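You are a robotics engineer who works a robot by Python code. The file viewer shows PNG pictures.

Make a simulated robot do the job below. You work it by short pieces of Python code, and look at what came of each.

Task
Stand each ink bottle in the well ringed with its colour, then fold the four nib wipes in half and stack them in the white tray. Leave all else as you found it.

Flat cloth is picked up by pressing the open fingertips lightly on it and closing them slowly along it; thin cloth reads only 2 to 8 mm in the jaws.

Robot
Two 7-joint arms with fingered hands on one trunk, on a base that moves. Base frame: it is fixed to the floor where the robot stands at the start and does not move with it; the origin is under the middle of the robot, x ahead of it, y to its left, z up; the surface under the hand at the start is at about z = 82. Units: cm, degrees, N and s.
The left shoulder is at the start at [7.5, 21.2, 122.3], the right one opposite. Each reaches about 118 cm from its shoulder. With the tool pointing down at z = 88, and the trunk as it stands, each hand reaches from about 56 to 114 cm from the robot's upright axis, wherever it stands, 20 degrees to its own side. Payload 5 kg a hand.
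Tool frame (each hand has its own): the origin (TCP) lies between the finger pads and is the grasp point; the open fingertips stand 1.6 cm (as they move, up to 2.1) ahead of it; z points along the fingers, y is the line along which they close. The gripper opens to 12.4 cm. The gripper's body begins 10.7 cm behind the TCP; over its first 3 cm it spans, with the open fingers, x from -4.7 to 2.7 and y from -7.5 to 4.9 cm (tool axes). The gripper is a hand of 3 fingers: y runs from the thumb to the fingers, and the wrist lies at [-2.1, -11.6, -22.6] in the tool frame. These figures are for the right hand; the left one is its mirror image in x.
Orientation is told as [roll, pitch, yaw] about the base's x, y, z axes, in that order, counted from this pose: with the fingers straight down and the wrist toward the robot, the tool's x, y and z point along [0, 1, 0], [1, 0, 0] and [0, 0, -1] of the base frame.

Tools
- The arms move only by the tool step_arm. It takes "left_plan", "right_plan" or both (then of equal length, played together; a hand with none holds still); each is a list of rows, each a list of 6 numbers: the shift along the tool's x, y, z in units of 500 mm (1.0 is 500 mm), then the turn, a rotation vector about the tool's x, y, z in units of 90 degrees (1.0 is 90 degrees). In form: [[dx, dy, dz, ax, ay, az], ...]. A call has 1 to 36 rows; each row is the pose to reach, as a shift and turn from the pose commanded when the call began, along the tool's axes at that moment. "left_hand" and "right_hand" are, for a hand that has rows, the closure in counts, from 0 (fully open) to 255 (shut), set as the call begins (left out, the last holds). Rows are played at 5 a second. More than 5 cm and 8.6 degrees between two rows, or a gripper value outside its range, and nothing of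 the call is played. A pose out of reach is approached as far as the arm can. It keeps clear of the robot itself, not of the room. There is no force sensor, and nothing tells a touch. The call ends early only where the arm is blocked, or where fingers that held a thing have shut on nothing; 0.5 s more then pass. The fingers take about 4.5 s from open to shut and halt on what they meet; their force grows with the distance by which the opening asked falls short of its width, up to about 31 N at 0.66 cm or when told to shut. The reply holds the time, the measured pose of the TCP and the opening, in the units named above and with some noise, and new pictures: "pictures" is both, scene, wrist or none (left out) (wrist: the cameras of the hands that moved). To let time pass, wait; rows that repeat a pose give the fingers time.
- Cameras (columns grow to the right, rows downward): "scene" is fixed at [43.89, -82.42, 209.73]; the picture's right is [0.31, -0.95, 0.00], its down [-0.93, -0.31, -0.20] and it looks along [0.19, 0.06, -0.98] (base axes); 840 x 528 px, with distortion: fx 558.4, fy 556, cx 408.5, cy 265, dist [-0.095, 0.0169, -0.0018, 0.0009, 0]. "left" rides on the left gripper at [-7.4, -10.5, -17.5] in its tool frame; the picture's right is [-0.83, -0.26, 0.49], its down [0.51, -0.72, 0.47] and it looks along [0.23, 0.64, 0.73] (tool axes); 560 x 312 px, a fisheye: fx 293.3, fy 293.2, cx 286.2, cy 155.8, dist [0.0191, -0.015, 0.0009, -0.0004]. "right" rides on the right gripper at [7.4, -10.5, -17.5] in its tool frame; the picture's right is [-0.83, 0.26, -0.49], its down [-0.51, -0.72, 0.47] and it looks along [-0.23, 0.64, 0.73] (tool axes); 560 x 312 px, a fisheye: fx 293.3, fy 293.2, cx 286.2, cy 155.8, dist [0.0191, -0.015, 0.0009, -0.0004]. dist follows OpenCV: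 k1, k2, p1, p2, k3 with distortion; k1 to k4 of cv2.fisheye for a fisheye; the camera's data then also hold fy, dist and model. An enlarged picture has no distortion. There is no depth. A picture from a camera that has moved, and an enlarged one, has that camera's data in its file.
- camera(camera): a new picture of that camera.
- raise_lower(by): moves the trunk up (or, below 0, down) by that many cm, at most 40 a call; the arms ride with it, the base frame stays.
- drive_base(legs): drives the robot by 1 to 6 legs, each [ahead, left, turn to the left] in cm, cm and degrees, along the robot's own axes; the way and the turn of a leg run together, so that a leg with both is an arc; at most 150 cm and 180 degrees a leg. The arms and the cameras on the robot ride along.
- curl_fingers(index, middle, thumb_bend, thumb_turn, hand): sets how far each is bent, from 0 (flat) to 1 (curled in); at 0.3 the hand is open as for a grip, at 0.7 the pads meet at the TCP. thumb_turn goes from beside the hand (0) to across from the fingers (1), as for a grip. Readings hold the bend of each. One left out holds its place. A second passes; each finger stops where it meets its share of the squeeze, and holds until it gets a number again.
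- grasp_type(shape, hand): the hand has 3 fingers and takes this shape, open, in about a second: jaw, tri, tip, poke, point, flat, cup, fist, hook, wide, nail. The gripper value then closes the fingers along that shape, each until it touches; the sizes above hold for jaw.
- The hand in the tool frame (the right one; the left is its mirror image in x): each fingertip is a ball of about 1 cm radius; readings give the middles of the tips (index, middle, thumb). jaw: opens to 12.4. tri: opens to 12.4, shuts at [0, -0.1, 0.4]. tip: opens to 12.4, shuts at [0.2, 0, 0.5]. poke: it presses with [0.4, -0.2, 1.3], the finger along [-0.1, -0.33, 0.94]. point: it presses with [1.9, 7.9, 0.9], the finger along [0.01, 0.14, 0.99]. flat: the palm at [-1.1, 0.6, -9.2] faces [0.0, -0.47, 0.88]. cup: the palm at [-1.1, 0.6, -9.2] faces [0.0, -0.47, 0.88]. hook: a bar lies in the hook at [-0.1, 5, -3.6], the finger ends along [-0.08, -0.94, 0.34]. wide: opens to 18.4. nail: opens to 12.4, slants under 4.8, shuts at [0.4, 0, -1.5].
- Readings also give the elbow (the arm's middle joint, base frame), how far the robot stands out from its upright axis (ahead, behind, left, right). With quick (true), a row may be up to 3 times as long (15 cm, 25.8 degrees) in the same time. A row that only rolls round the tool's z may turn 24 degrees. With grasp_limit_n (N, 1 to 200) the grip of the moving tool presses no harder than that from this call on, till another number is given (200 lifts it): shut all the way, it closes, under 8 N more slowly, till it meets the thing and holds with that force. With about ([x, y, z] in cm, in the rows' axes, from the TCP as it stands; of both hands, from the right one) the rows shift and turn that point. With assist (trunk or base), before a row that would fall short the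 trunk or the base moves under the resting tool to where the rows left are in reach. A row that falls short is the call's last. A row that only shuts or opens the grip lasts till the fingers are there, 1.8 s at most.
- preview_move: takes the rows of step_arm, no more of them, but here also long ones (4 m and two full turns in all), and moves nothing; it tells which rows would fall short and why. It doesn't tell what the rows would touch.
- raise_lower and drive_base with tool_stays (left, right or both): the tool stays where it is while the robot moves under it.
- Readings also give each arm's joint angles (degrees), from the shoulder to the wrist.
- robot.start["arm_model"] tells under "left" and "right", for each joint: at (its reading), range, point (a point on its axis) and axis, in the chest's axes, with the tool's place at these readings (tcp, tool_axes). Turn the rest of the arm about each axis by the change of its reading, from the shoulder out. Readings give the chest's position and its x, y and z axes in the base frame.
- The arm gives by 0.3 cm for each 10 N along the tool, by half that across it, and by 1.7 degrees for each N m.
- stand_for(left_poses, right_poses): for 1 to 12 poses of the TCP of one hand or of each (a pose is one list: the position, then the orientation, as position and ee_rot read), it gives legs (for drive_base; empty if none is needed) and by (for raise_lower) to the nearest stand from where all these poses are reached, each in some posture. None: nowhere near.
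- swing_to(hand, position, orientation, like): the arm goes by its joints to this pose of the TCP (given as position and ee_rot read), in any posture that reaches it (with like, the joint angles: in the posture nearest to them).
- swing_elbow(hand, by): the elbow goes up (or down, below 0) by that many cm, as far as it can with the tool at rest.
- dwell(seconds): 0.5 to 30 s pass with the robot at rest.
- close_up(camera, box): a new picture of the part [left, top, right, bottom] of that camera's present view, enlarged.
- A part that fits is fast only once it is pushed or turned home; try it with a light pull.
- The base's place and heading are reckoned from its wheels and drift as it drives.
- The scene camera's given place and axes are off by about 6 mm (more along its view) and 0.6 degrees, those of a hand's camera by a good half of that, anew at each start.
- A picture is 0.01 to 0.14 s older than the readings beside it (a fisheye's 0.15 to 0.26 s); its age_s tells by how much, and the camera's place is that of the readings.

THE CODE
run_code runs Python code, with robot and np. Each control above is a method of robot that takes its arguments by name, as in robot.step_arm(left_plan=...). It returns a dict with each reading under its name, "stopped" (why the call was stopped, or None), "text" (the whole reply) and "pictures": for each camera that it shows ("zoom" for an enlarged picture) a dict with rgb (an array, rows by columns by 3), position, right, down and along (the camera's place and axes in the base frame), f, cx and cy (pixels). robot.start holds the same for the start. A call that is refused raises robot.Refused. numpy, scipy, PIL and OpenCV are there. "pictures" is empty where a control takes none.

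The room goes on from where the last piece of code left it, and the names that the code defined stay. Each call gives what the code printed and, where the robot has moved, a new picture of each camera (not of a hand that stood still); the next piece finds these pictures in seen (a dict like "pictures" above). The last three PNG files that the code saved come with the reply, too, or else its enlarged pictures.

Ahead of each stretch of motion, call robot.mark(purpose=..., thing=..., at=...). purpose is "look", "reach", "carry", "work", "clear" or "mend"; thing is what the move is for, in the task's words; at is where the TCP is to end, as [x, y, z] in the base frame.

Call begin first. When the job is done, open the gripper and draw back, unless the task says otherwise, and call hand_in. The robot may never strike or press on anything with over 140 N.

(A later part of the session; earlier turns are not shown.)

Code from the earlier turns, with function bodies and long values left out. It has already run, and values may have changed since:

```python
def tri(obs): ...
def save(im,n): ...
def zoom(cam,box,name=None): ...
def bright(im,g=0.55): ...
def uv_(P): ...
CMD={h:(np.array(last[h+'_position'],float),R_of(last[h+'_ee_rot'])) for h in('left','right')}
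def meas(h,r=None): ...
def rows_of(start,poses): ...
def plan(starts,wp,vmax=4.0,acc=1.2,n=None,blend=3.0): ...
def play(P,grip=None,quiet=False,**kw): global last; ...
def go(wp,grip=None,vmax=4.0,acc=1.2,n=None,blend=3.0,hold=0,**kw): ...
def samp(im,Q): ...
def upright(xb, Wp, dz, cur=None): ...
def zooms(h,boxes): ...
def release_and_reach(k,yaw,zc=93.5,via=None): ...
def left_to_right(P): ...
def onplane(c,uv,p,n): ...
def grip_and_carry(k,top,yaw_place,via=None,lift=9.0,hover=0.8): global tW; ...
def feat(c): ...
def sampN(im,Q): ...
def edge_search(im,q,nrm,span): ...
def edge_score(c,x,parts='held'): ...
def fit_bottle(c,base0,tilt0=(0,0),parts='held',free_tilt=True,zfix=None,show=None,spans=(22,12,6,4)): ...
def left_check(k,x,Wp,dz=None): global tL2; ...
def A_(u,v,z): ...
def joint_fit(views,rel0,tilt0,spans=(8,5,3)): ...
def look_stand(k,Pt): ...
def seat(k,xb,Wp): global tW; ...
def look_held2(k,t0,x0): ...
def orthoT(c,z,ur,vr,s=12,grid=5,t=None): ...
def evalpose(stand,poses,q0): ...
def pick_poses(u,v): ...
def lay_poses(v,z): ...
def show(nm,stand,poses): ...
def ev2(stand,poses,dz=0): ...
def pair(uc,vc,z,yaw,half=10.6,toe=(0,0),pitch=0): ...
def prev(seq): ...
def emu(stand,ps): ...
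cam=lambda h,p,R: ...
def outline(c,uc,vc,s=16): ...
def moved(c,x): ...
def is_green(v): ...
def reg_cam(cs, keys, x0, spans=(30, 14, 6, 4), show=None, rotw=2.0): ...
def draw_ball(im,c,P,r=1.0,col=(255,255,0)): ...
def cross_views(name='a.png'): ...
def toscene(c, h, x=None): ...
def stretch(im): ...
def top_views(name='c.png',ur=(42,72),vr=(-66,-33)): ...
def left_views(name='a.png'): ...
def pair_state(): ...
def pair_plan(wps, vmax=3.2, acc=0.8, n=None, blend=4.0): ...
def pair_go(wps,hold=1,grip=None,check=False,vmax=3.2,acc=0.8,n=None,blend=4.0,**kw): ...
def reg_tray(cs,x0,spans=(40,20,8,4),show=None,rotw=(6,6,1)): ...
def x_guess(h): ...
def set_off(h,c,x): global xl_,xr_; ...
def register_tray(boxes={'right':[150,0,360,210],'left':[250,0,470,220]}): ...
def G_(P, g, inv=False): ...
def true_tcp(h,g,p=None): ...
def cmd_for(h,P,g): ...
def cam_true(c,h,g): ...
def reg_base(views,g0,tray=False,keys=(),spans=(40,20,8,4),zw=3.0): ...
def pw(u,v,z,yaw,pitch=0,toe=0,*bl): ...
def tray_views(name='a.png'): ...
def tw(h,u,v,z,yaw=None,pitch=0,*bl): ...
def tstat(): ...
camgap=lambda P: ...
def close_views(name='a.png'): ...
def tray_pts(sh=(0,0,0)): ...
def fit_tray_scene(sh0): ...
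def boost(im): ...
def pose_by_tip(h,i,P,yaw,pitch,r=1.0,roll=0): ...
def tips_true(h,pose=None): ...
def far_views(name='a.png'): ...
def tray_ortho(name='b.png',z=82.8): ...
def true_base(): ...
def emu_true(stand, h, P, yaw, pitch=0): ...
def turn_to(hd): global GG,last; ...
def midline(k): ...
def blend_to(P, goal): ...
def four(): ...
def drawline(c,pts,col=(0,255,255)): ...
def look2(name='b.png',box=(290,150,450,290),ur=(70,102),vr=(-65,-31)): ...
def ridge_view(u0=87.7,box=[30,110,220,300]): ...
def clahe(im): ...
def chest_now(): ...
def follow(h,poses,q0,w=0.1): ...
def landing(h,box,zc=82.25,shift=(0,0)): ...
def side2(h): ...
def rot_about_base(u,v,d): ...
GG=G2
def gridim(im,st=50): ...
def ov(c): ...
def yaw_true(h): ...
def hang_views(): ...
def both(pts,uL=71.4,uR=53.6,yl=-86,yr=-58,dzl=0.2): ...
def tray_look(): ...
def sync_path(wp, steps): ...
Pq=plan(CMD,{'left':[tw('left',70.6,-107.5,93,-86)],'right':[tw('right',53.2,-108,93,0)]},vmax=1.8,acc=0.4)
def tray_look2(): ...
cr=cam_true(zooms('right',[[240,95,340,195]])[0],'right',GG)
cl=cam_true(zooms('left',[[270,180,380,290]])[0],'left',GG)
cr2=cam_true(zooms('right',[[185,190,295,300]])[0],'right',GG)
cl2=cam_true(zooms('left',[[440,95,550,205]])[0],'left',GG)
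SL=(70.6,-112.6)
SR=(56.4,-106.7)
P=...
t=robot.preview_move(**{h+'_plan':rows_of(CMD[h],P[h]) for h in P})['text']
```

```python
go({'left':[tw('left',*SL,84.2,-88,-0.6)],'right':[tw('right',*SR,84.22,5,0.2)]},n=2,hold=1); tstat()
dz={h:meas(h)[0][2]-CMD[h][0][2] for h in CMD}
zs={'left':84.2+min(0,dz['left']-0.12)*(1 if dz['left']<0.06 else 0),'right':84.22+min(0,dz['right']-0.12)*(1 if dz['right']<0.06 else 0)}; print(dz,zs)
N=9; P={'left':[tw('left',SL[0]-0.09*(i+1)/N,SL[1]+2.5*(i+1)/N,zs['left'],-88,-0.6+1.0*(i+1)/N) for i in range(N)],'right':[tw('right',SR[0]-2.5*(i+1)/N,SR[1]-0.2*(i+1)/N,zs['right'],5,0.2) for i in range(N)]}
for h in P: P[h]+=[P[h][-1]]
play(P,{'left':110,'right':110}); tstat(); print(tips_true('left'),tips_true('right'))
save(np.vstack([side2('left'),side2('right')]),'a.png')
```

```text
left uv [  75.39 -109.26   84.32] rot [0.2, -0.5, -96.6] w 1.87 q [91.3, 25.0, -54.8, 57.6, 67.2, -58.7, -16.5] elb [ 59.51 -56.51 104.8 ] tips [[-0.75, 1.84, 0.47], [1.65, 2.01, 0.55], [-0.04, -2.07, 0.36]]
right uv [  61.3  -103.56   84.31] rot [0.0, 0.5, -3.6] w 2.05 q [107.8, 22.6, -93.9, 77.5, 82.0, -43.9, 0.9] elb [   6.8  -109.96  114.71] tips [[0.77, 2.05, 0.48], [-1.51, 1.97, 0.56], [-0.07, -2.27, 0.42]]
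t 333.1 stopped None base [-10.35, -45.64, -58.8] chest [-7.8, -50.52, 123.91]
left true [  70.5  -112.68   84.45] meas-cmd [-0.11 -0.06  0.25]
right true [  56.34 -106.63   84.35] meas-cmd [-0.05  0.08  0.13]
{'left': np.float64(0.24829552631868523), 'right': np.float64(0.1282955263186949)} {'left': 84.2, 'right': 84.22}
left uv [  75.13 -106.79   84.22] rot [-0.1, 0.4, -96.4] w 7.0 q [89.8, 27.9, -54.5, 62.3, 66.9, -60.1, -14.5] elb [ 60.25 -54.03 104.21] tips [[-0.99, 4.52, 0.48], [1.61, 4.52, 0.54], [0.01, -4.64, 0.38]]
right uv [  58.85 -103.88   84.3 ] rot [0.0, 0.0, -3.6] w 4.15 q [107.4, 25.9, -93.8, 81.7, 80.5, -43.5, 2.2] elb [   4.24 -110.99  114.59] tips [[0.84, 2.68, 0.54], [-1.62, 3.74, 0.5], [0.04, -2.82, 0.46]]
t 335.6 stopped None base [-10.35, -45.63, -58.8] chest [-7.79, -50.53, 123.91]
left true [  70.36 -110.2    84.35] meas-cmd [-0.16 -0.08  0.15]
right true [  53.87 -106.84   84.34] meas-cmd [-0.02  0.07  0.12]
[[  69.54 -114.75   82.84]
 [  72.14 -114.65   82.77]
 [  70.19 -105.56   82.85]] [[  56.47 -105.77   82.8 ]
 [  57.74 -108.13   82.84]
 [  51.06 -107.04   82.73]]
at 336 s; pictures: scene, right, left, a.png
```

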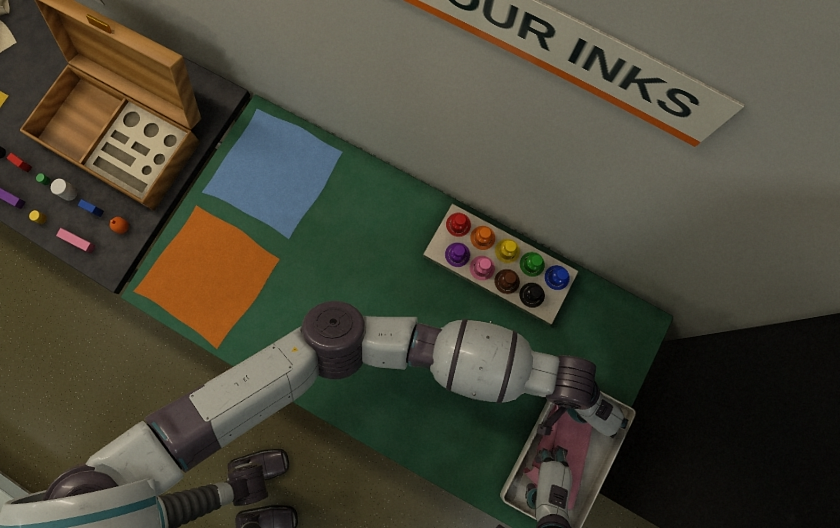

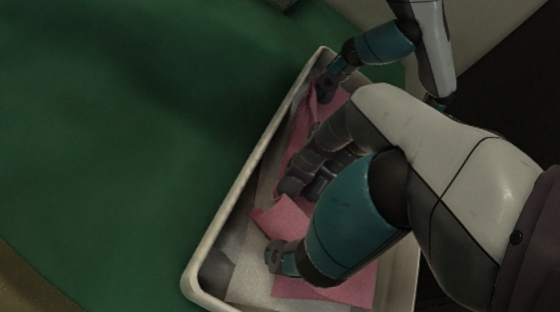

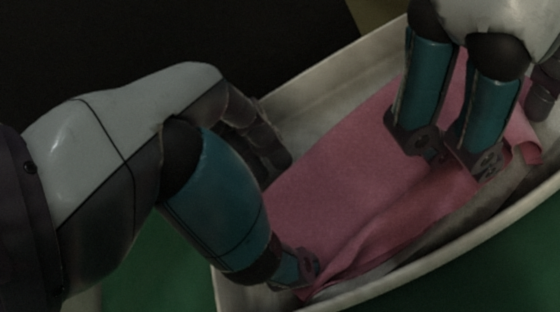

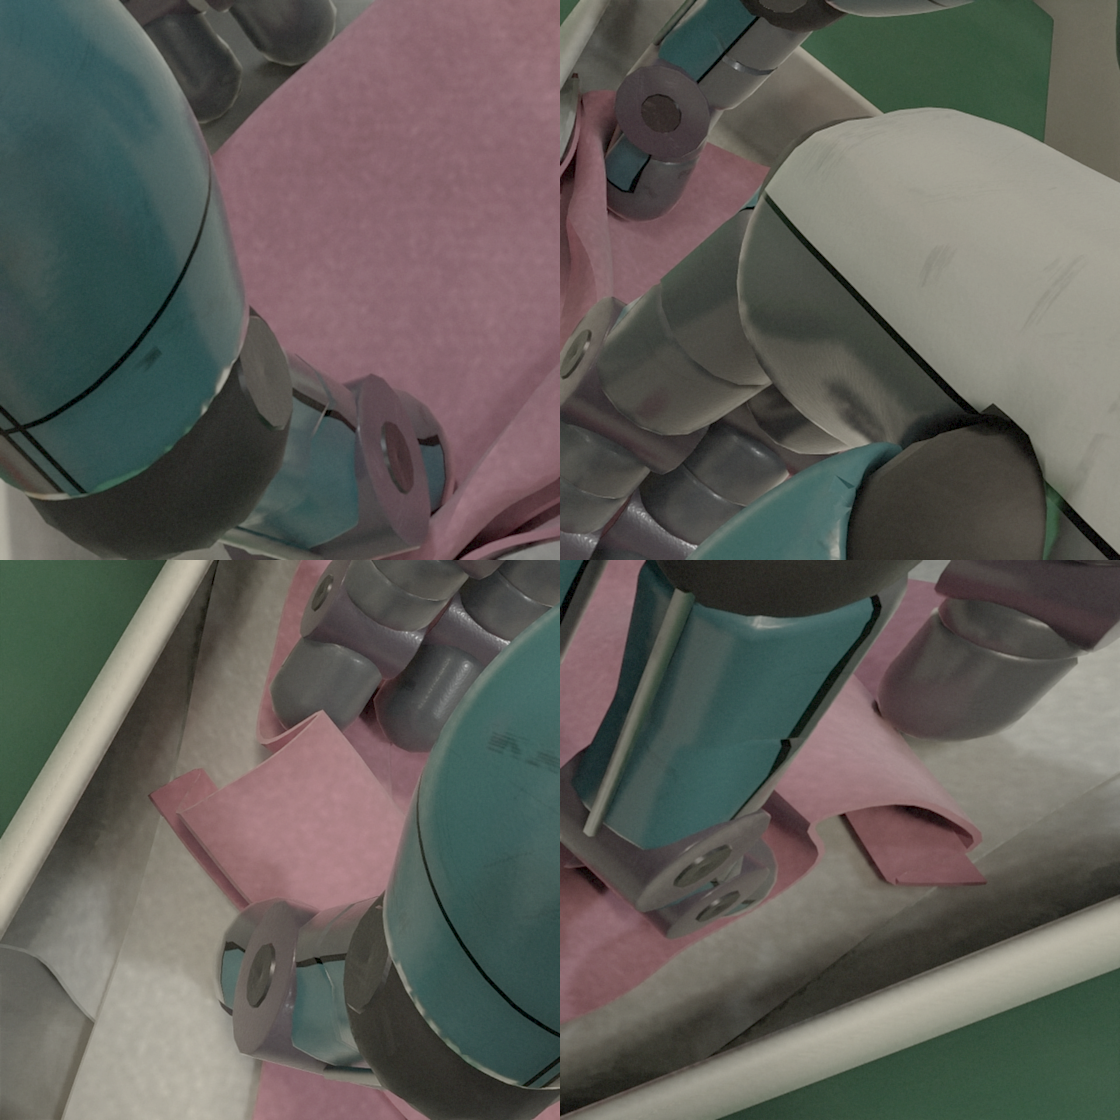

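```python
robot.mark(purpose='mend',thing='pink nib wipe',at=list(map(float,tw('left',70.5,-108,96,-88)[0])))
P=plan(CMD,{'left':[tw('left',70.5,-110.1,89,-88),tw('left',71.5,-110,97,-88)],'right':[tw('right',53.9,-106.9,89,5),tw('right',52,-110,97,-45)]},vmax=2.2,acc=0.5,blend=2)
for h in P: P[h]+=[P[h][-1]]
t=robot.preview_move(**{h+'_plan':rows_of(CMD[h],P[h]) for h in P})['text']; print(len(P['left']),camgap(P),t[:60])
play(P); tstat()
def tray_look3():
    cr=cam_true(zooms('right',[[60,62,310,312]])[0],'right',GG); cl=cam_true(zooms('left',[[280,72,520,312]])[0],'left',GG); cs=zoom('scene',[470,350,650,528])
    save(np.hstack([bright(cr['rgb'],.6),bright(cl['rgb'],.6)]),'a.png')
    save(np.hstack([bright(orthoT(c,83.3,(44,79),(-122,-98),17),.65) for c in (cr,cl,cs)]),'b.png'); return cr,cl,cs
cr,cl,cs=tray_look3()
```

```text
21 13.73481530005471 every row is in reach
left fingertips at the last pose, as n
left uv [  76.2  -106.68   96.85] rot [0.2, 0.0, -96.4] w 7.02 q [97.0, 29.2, -52.6, 65.1, 68.6, -68.6, -12.0] elb [ 62.16 -54.46 109.7 ] tips [[-0.99, 4.52, 0.48], [1.61, 4.52, 0.54], [0.02, -4.68, 0.34]]
right uv [  57.05 -107.11   96.97] rot [0.3, -0.1, -53.6] w 7.14 q [117.3, 26.7, -93.4, 93.2, 55.2, -69.9, 68.7] elb [   4.08 -111.74  122.39] tips [[0.76, 4.45, 0.45], [-1.6, 4.52, 0.55], [0.04, -4.63, 0.35]]
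t 340.1 stopped None base [-10.35, -45.63, -58.8] chest [-7.77, -50.57, 123.96]
left true [  71.43 -110.14   96.98] meas-cmd [-0.09 -0.13 -0.02]
right true [  51.93 -109.98   97.01] meas-cmd [-0.07  0.03  0.01]
at 340 s; pictures: scene, right, left, a.png, b.png
```

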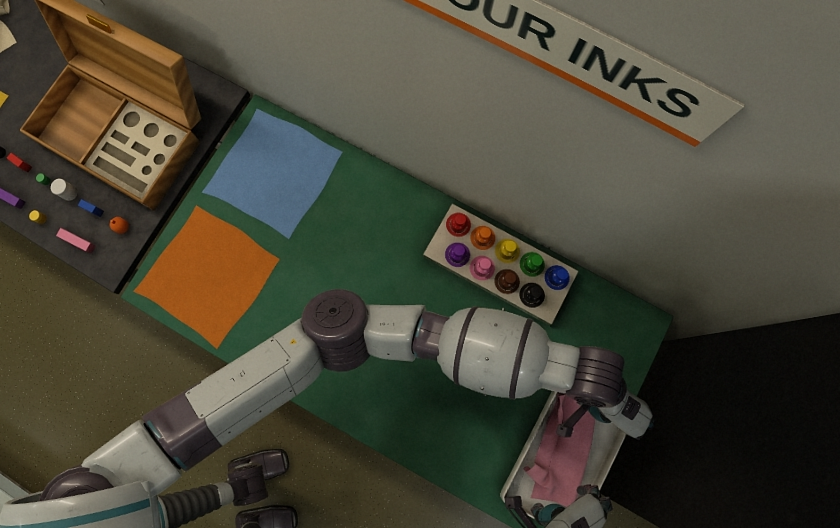

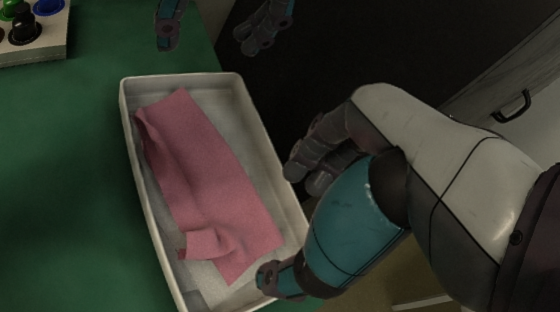

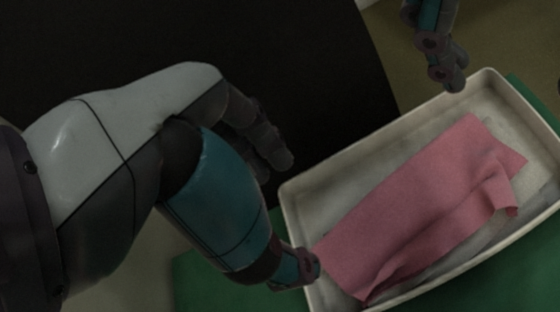

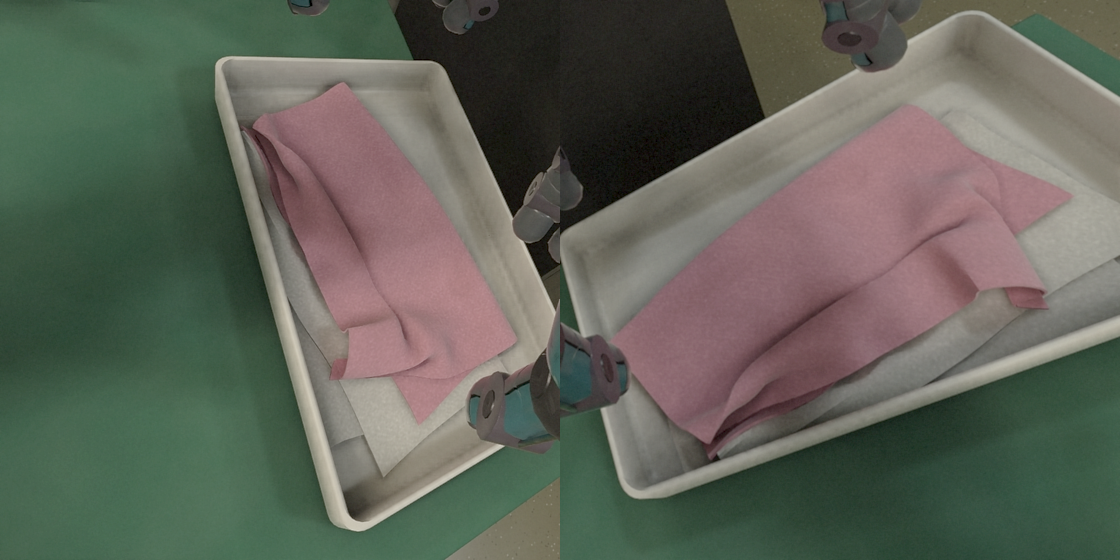

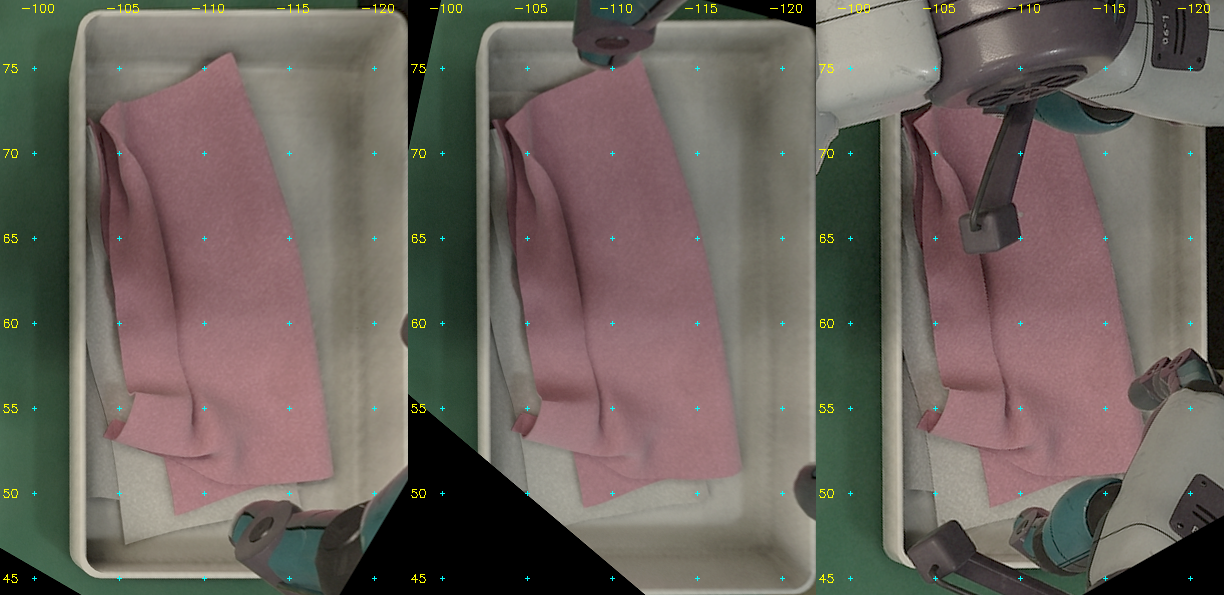

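```python
robot.mark(purpose='mend',thing='pink nib wipe',at=list(map(float,tw('left',70.2,-112.8,84.2,-88)[0])))
go({'left':[tw('left',70.2,-109.1,88,-80,0),tw('left',70.2,-109.1,84.2,-80,0)]},grip={'left':235},n=13,hold=1,blend=1.5); tstat()
d=meas('left')[0][2]-CMD['left'][0][2]; z=84.2+min(0,d-0.16)
go({'left':[tw('left',70.0,-112.8,z,-89,0)]},vmax=0.7,acc=0.3,hold=1); tstat()
cr,cl,cs=tray_look3()
```

```text
left uv [  74.79 -105.85   84.26] rot [0.2, 0.0, -88.9] w 1.02 q [88.2, 30.0, -55.0, 67.9, 60.3, -59.5, -2.1] elb [ 60.67 -52.12 103.6 ] tips [[-0.81, 1.39, 0.52], [1.56, 1.38, 0.44], [-0.02, -1.57, 0.28]]
t 343.2 stopped None base [-10.35, -45.63, -58.8] chest [-7.78, -50.53, 123.99]
left true [  70.06 -109.24   84.39] meas-cmd [-0.16 -0.12  0.19]
right true [  51.91 -109.95   97.02] meas-cmd [-0.08  0.06  0.02]
left uv [  74.8  -109.43   84.3 ] rot [0.2, 0.0, -97.3] w 0.97 q [91.0, 24.4, -54.3, 57.6, 66.7, -59.6, -16.9] elb [ 59.27 -56.87 104.69] tips [[-0.93, 1.45, 0.48], [1.43, 1.42, 0.53], [0.02, -1.67, 0.3]]
t 345.9 stopped None base [-10.35, -45.63, -58.8] chest [-7.79, -50.51, 123.98]
left true [  69.9  -112.82   84.43] meas-cmd [-0.1  -0.    0.23]
right true [  51.91 -109.93   97.05] meas-cmd [-0.08  0.08  0.05]
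at 346 s; pictures: scene, left, a.png, b.png
```

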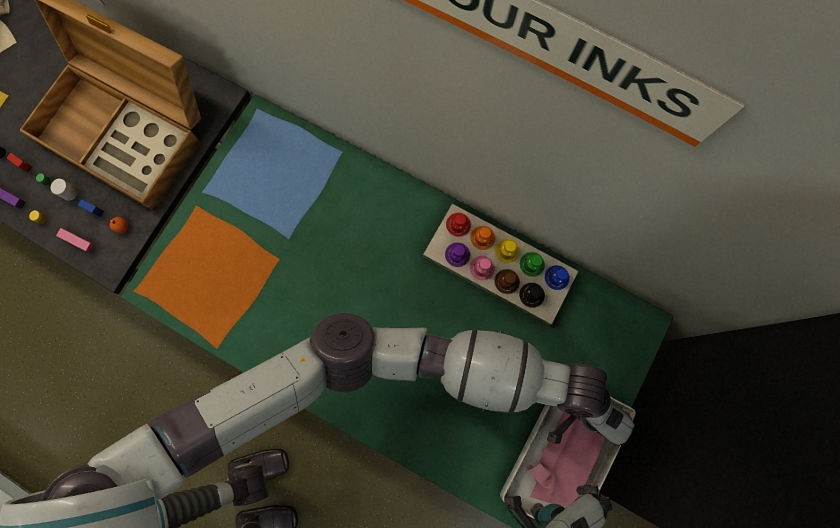

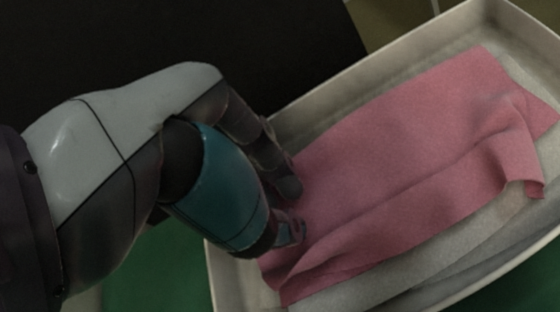

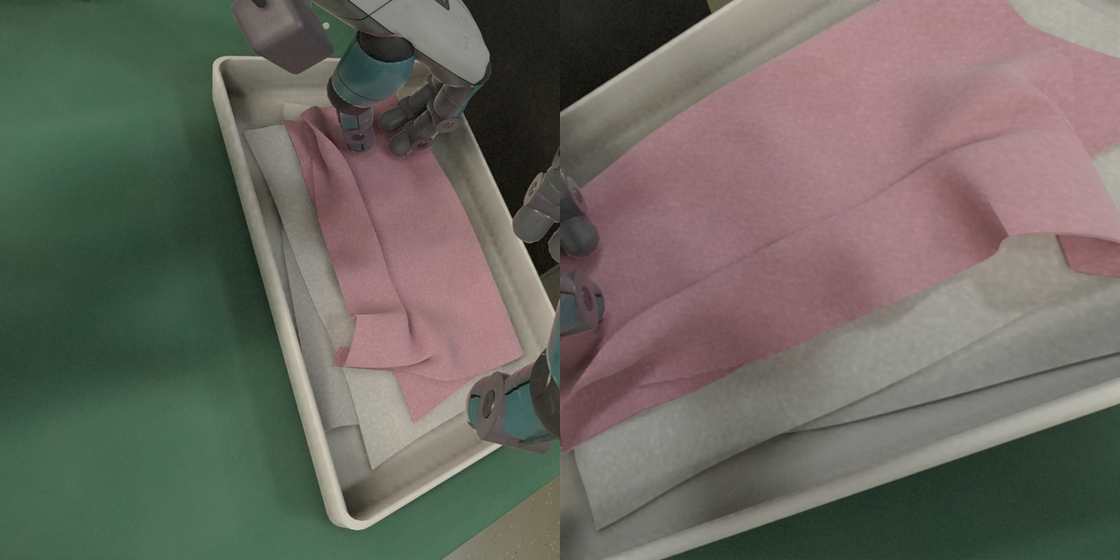

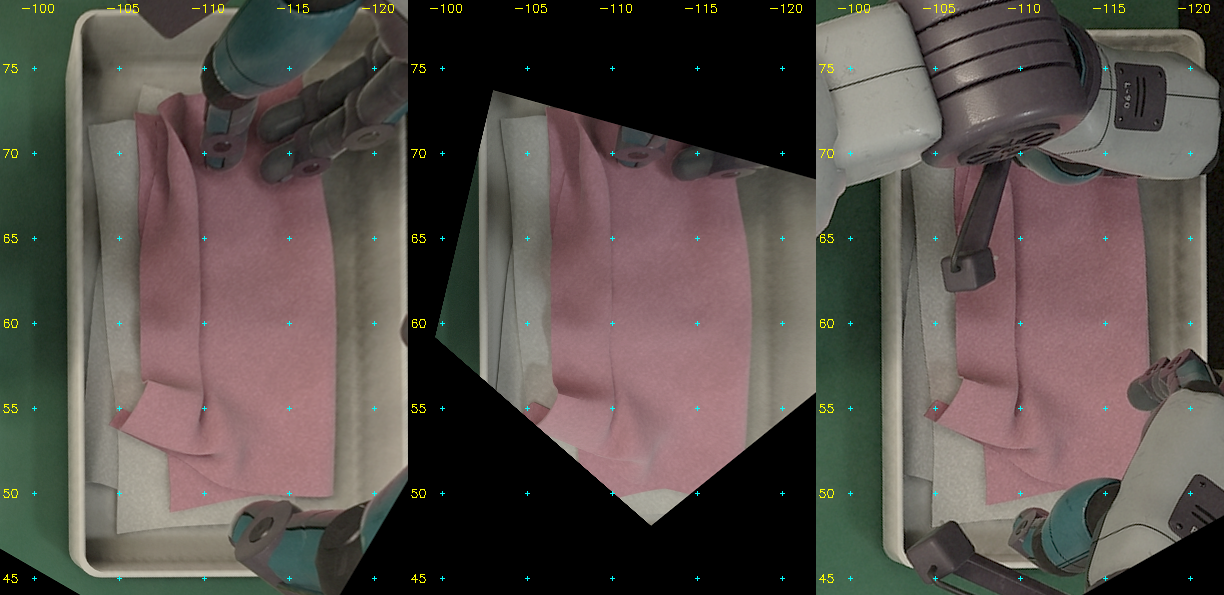

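```python
cr=cam_true(zooms('right',[[165,195,265,295]])[0],'right',GG); cl=cam_true(zooms('left',[[460,110,560,210]])[0],'left',GG); cs=zoom('scene',[510,445,570,500])
save(np.hstack([gridim(clahe(cr['rgb'])),gridim(clahe(cl['rgb']))]),'a.png'); save(gridim(clahe(cs['rgb'])),'b.png')
```

```text
at 346 s; pictures: a.png, b.png
```

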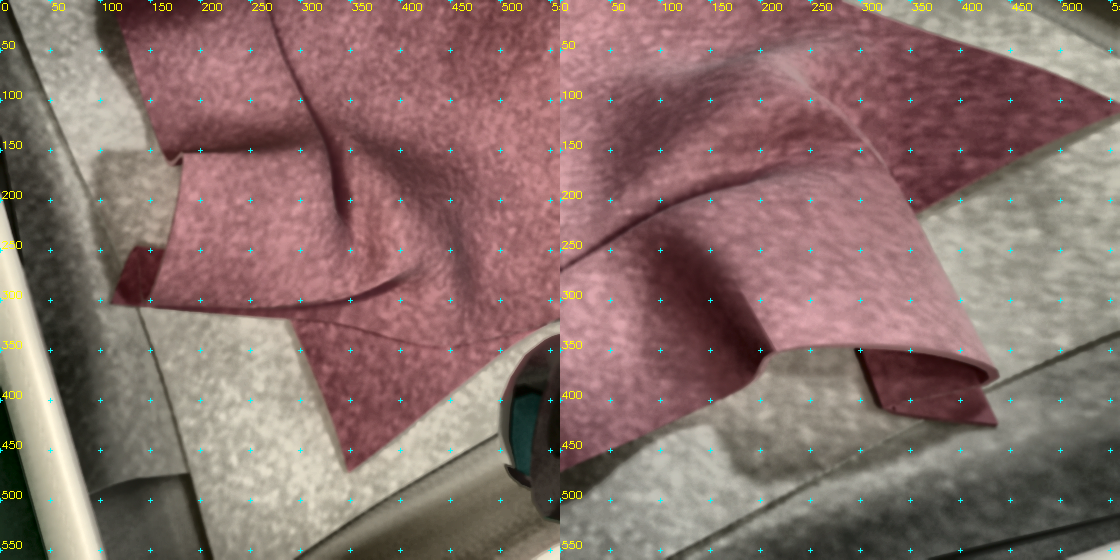

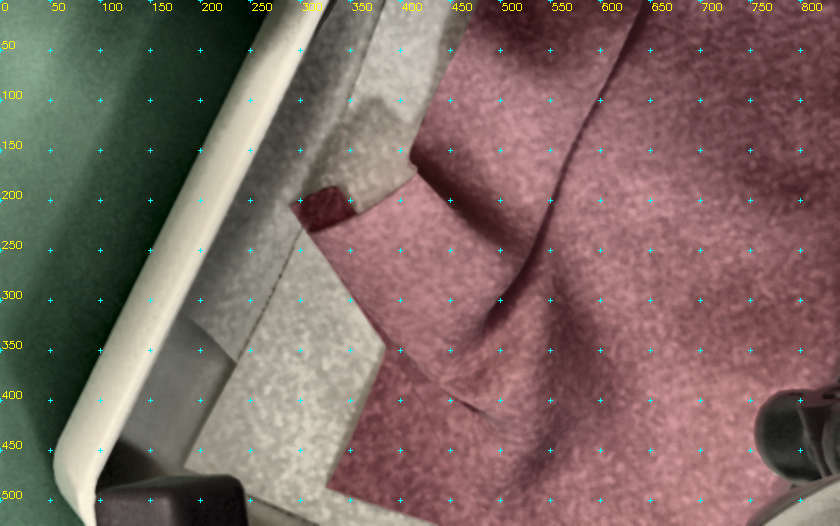

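```python
for nm,a,b,c in (('tip',(110,304),(436,426),(290,205)),('nose',(152,303),(437,376),(308,233)),('ridge',(182,153),(213,350),(417,171)),('valley',(170,163),(190,385),(410,163)),('inner',(136,247),(322,412),(338,187)),('bottom corner',(348,471),(562,108),(326,488)),('nose right end',(410,275),(262,160),(490,415))):
    X,e=tri([(cr,a),(cl,b),(cs,c)]); print(nm,uv_(X),e)
```

```text
tip [  54.28 -104.53   82.69] [0.19, 0.11, 0.27]
nose [  53.94 -105.13   83.23] [0.21, 0.09, 0.29]
ridge [  56.53 -106.36   84.67] [0.17, 0.16, 0.27]
valley [  56.65 -106.45   83.24] [0.13, 0.09, 0.21]
inner [  55.24 -105.37   82.61] [0.16, 0.1, 0.25]
bottom corner [  49.04 -108.2    82.77] [0.18, 0.08, 0.19]
nose right end [  52.41 -110.66   82.54] [0.48, 0.71, 0.33]
at 346 s; pictures: none, as the robot has not moved
```

```python
KP=(55.2,-107.3); KY=-21
robot.mark(purpose='mend',thing='pink nib wipe',at=list(map(float,tw('right',*KP,84.6,KY)[0])))
P=plan(CMD,{'left':[tw('left',70.1,-112.8,88,-89),tw('left',73,-112,93,-89)],'right':[tw('right',*KP,89,KY,-2.5),tw('right',*KP,84.62,KY,-2.5)]},vmax=2.2,acc=0.5,blend=2)
for h in P: P[h]+=[P[h][-1]]
t=robot.preview_move(**{h+'_plan':rows_of(CMD[h],P[h]) for h in P})['text']; print(len(P['left']),camgap(P),t[:60])
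if 'fall short' not in t:
    play(P,{'right':163}); tstat(); print(tips_true('right'))
    A=side2('right')
    go({'right':[tw('right',*KP,84.62,KY,-2.5)]},grip={'right':255},n=1,hold=2,grasp_limit_n=10); tstat()
    save(np.vstack([A,side2('right')]),'a.png')
```

```text
15 16.19459794372934 every row is in reach
left fingertips at the last pose, as n
left uv [  77.73 -108.63   92.87] rot [0.1, 0.1, -97.3] w 0.99 q [96.9, 25.8, -53.3, 57.0, 69.6, -65.3, -17.9] elb [ 60.94 -57.03 109.  ] tips [[-0.93, 1.45, 0.48], [1.49, 1.43, 0.5], [0.08, -1.48, 0.27]]
right uv [  60.14 -104.27   84.61] rot [-0.1, -2.4, -29.4] w 4.49 q [109.6, 24.9, -97.8, 87.4, 54.0, -48.1, 48.0] elb [   5.13 -110.92  115.99] tips [[0.75, 3.13, 0.48], [-1.42, 3.33, 0.53], [-0.09, -3.26, 0.36]]
t 349.2 stopped None base [-10.35, -45.63, -58.8] chest [-7.75, -50.58, 123.89]
left true [  72.87 -112.16   93.  ] meas-cmd [-0.15 -0.14 -0.  ]
right true [  55.14 -107.28   84.65] meas-cmd [-0.05  0.03  0.03]
[[  58.35 -107.7    83.3 ]
 [  57.77 -109.8    83.26]
 [  52.08 -106.21   83.  ]]
right uv [  60.15 -104.26   84.62] rot [-0.1, -2.4, -29.4] w 0.0 q [109.6, 24.9, -97.8, 87.4, 54.0, -48.1, 48.0] elb [   5.13 -110.92  115.99] tips [[0.79, 0.74, 0.65], [-1.57, 0.42, 0.46], [-0.1, -1.17, 0.47]]
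t 352.0 stopped None base [-10.35, -45.63, -58.8] chest [-7.76, -50.58, 123.89]
left true [  72.86 -112.16   92.99] meas-cmd [-0.16 -0.14 -0.01]
right true [  55.15 -107.28   84.66] meas-cmd [-0.04  0.03  0.04]
at 352 s; pictures: scene, right, left, a.png
```

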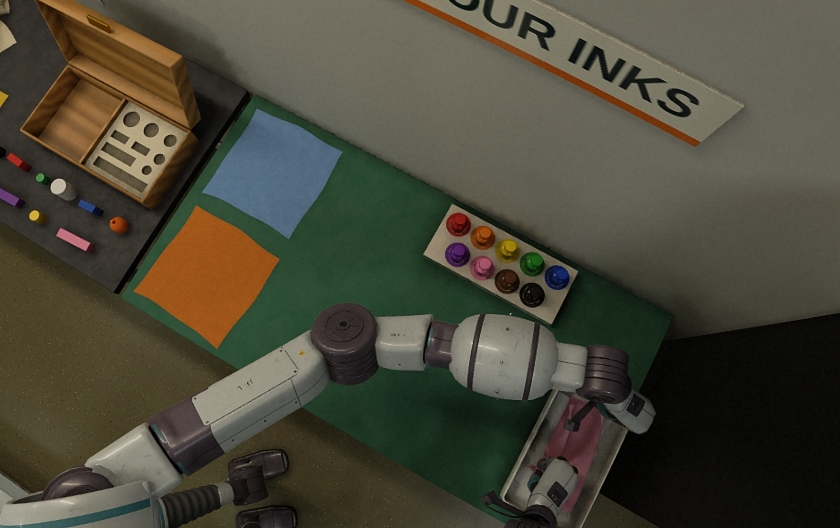

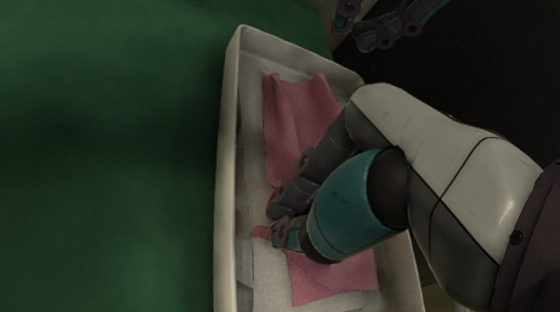

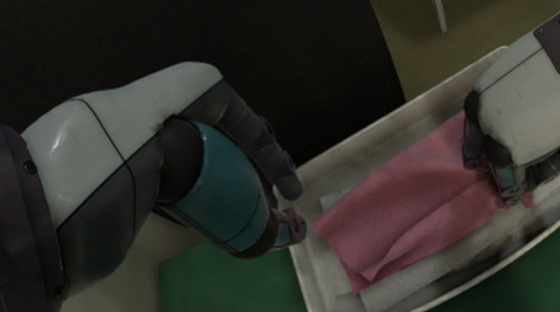

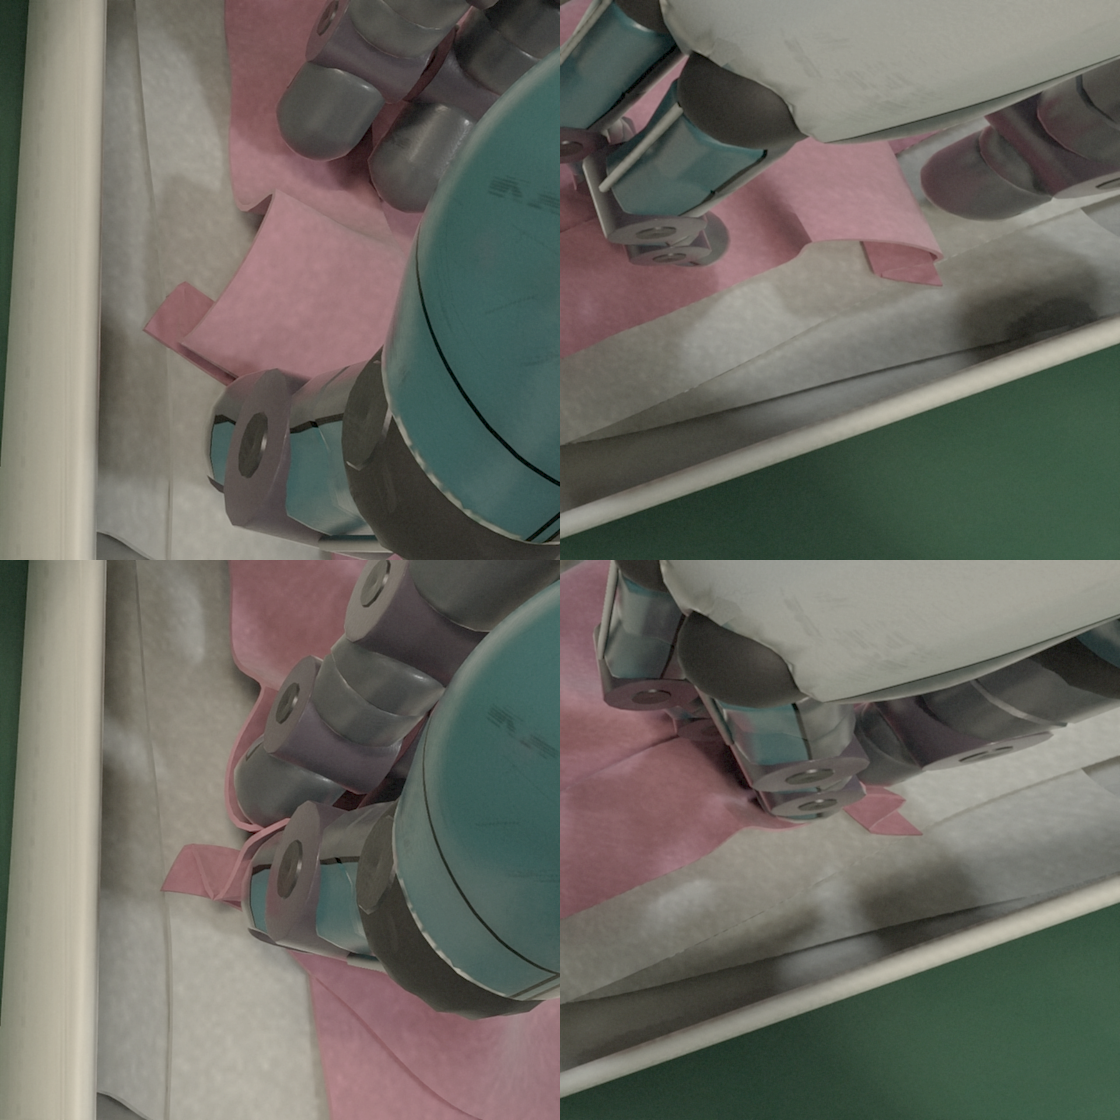

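```python
go({'right':[tw('right',55.0,-107.5,86.4,-18,0),tw('right',53.8,-109.8,87.3,5,12)]},vmax=1.6,acc=0.5,hold=1,blend=1.5); tstat()
save(side2('right'),'a.png')
cr=cam_true(zooms('right',[[190,122,380,312]])[0],'right',GG); cl=cam_true(zooms('left',[[300,80,560,312]])[0],'left',GG)
save(np.hstack([gridim(bright(cr['rgb'],.6)),gridim(bright(cl['rgb'],.6))]),'b.png')
```

```text
right uv [  58.9  -106.82   87.32] rot [-0.2, 12.1, -3.8] w 0.0 q [112.8, 20.3, -95.9, 72.0, 89.2, -56.4, -3.5] elb [   8.85 -109.56  118.59] tips [[0.79, 0.74, 0.65], [-1.61, 0.26, 0.58], [-0.1, -1.17, 0.47]]
t 355.3 stopped None base [-10.35, -45.63, -58.8] chest [-7.76, -50.58, 123.98]
left true [  72.95 -112.1    93.  ] meas-cmd [-0.06 -0.1  -0.  ]
right true [  53.79 -109.78   87.36] meas-cmd [-0.01  0.02  0.06]
at 355 s; pictures: scene, right, a.png, b.png
```

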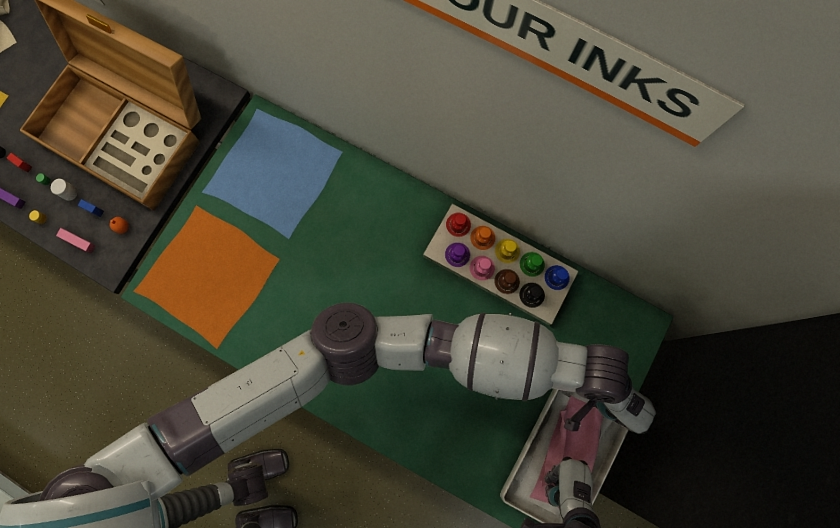

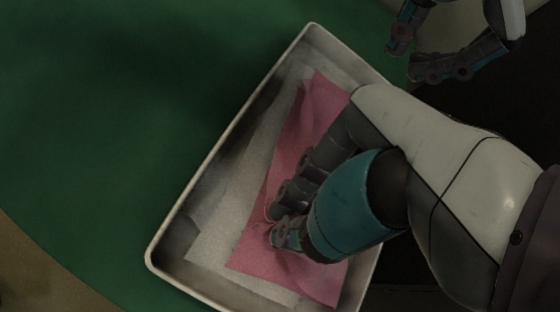

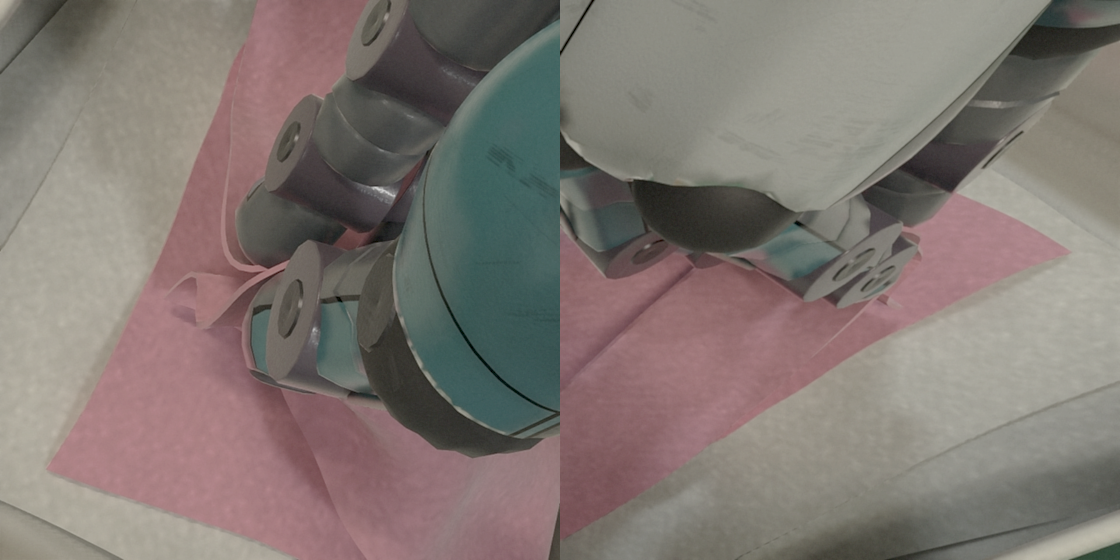

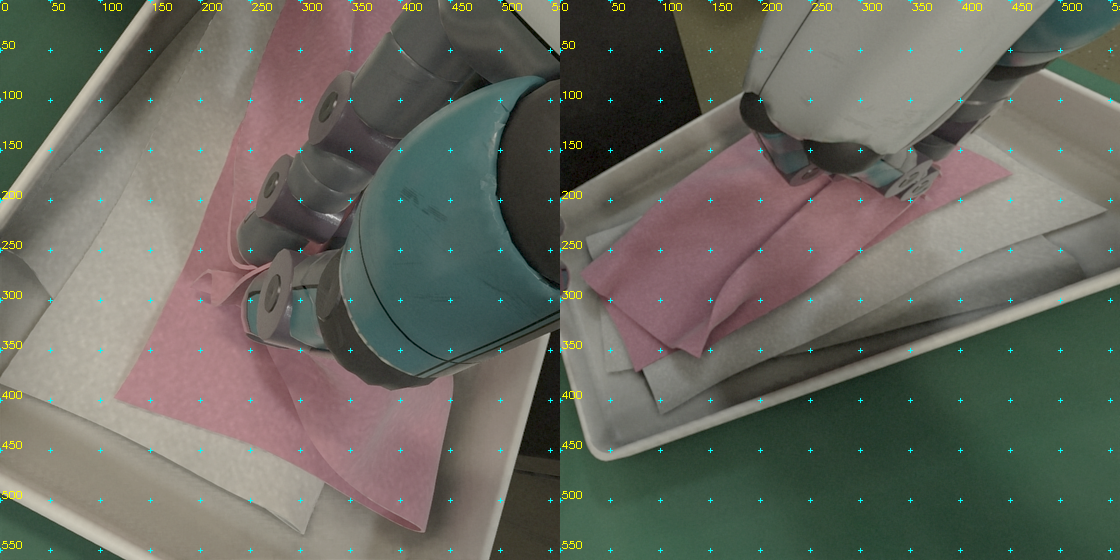

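```python
cr=cam_true(zooms('right',[[270,45,360,135]])[0],'right',GG); cl=cam_true(zooms('left',[[300,190,410,300]])[0],'left',GG)
cr2=cam_true(zooms('right',[[215,190,305,280]])[0],'right',GG); cs=zoom('scene',[500,380,620,510])
save(np.hstack([gridim(clahe(cr['rgb'])),gridim(clahe(cl['rgb'])),gridim(clahe(cr2['rgb']))]),'a.png'); save(gridim(clahe(cs['rgb'])),'b.png')
```

```text
at 355 s; pictures: a.png, b.png
```

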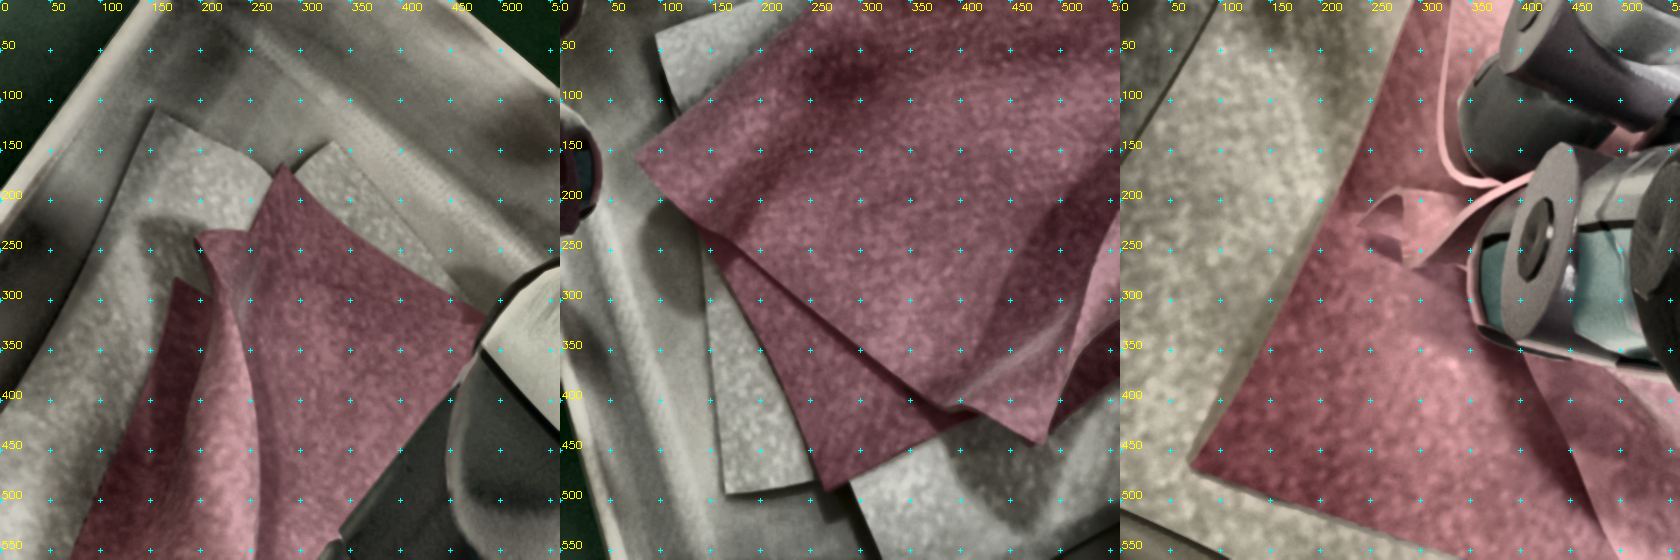

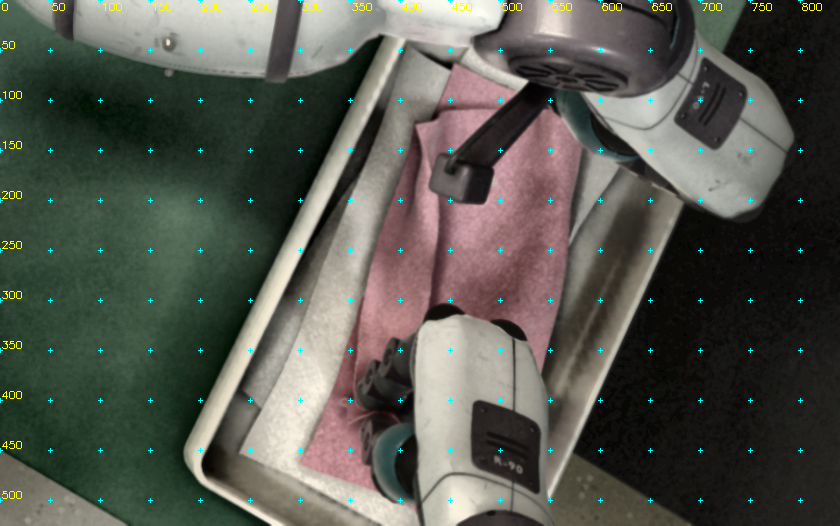

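```python
for nm,obs in (('far top',[(cr,(193,240)),(cl,(482,444)),(cs,(415,124))]),('far bottom',[(cr,(282,162)),(cl,(268,491)),(cs,(455,63))]),('far fold',[(cl,(75,158)),(cs,(553,108))]),('near bottom',[(cr2,(70,464)),(cs,(300,463))]),('near top',[(cr2,(240,232)),(cs,(343,410))]),('white far top',[(cr,(155,110)),(cs,(408,48))]),('white far bottom',[(cr,(332,141)),(cl,(165,493))])):
    X,e=tri(obs); print(nm,uv_(X),e)
save(np.hstack([bright(orthoT(c,83.3,(44,79),(-122,-98),17),.65) for c in (cam_true(zooms('left',[[280,52,540,312]])[0],'left',GG),cs)]),'b.png')
```

```text
far top [  68.75 -105.32   83.81] [0.11, 0.15, 0.14]
far bottom [  73.13 -106.15   82.52] [0.1, 0.12, 0.12]
far fold [  72.54 -110.51   89.8 ] [0.6, 0.6]
near bottom [  49.   -108.74   80.28] [0.13, 0.13]
near top [  52.88 -108.96   82.14] [0.23, 0.23]
white far top [  72.7  -103.48   81.91] [0.11, 0.11]
white far bottom [  75.34 -106.93   81.83] [0.09, 0.09]
at 355 s; pictures: b.png
```

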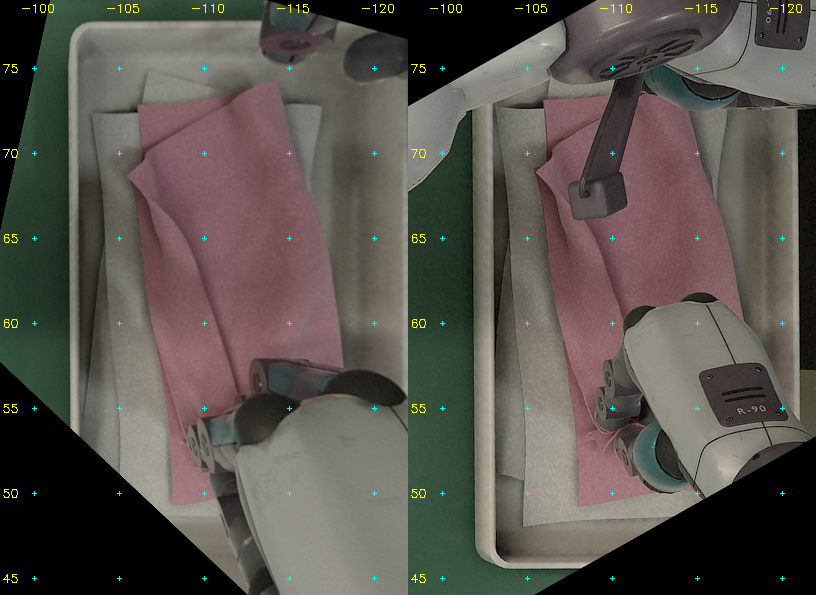

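```python
FP=(66.7,-107.45); FY=-90
robot.mark(purpose='mend',thing='pink nib wipe',at=list(map(float,tw('left',*FP,84.5,FY)[0])))
P=plan(CMD,{'left':[tw('left',FP[0],FP[1]-0.3,88.5,FY,-1.5),tw('left',*FP,84.52,FY,-1.5)],'right':[tw('right',54.0,-109.6,87.0,-28,0)]},vmax=2.4,acc=0.6,blend=2)
for h in P: P[h]+=[P[h][-1]]
t=robot.preview_move(**{h+'_plan':rows_of(CMD[h],P[h]) for h in P})['text']; print(len(P['left']),camgap(P),t[:260])
if 'fall short' not in t:
    play(P,{'left':188}); tstat(); print(tips_true('left'))
    save(side2('left'),'a.png')
```

```text
14 11.469001408448534 every row is in reach
left fingertips at the last pose, as now bent (base frame): [[48.6, -117.5, 83.9], [50.9, -117.8, 83.9], [49.9, -114.6, 84.1]]
right fingertips at the last pose, as now bent (base frame): [[38.2, -115.8, 86.4], [36.5, -117.5, 86.4], [36.2
left uv [  71.31 -104.26   84.41] rot [0.1, -1.5, -98.5] w 3.22 q [86.0, 32.7, -54.4, 74.0, 65.9, -59.4, -10.1] elb [ 60.97 -49.5  102.72] tips [[-0.89, 2.57, 0.47], [1.54, 2.66, 0.46], [0.05, -2.72, 0.32]]
right uv [  59.12 -106.63   86.99] rot [0.2, 0.0, -36.5] w 0.0 q [113.1, 25.3, -99.6, 87.0, 56.9, -52.1, 53.1] elb [   4.98 -111.25  118.79] tips [[0.79, 0.74, 0.65], [-1.5, 0.37, 0.53], [-0.1, -1.17, 0.47]]
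t 358.9 stopped None base [-10.35, -45.64, -58.8] chest [-7.77, -50.6, 123.98]
left true [  66.66 -107.49   84.54] meas-cmd [-0.05 -0.03  0.02]
right true [  54.01 -109.6    87.03] meas-cmd [0.01 0.   0.03]
[[  65.77 -110.07   83.13]
 [  68.2  -110.16   83.15]
 [  66.7  -104.78   83.  ]]
at 359 s; pictures: scene, right, left, a.png
```

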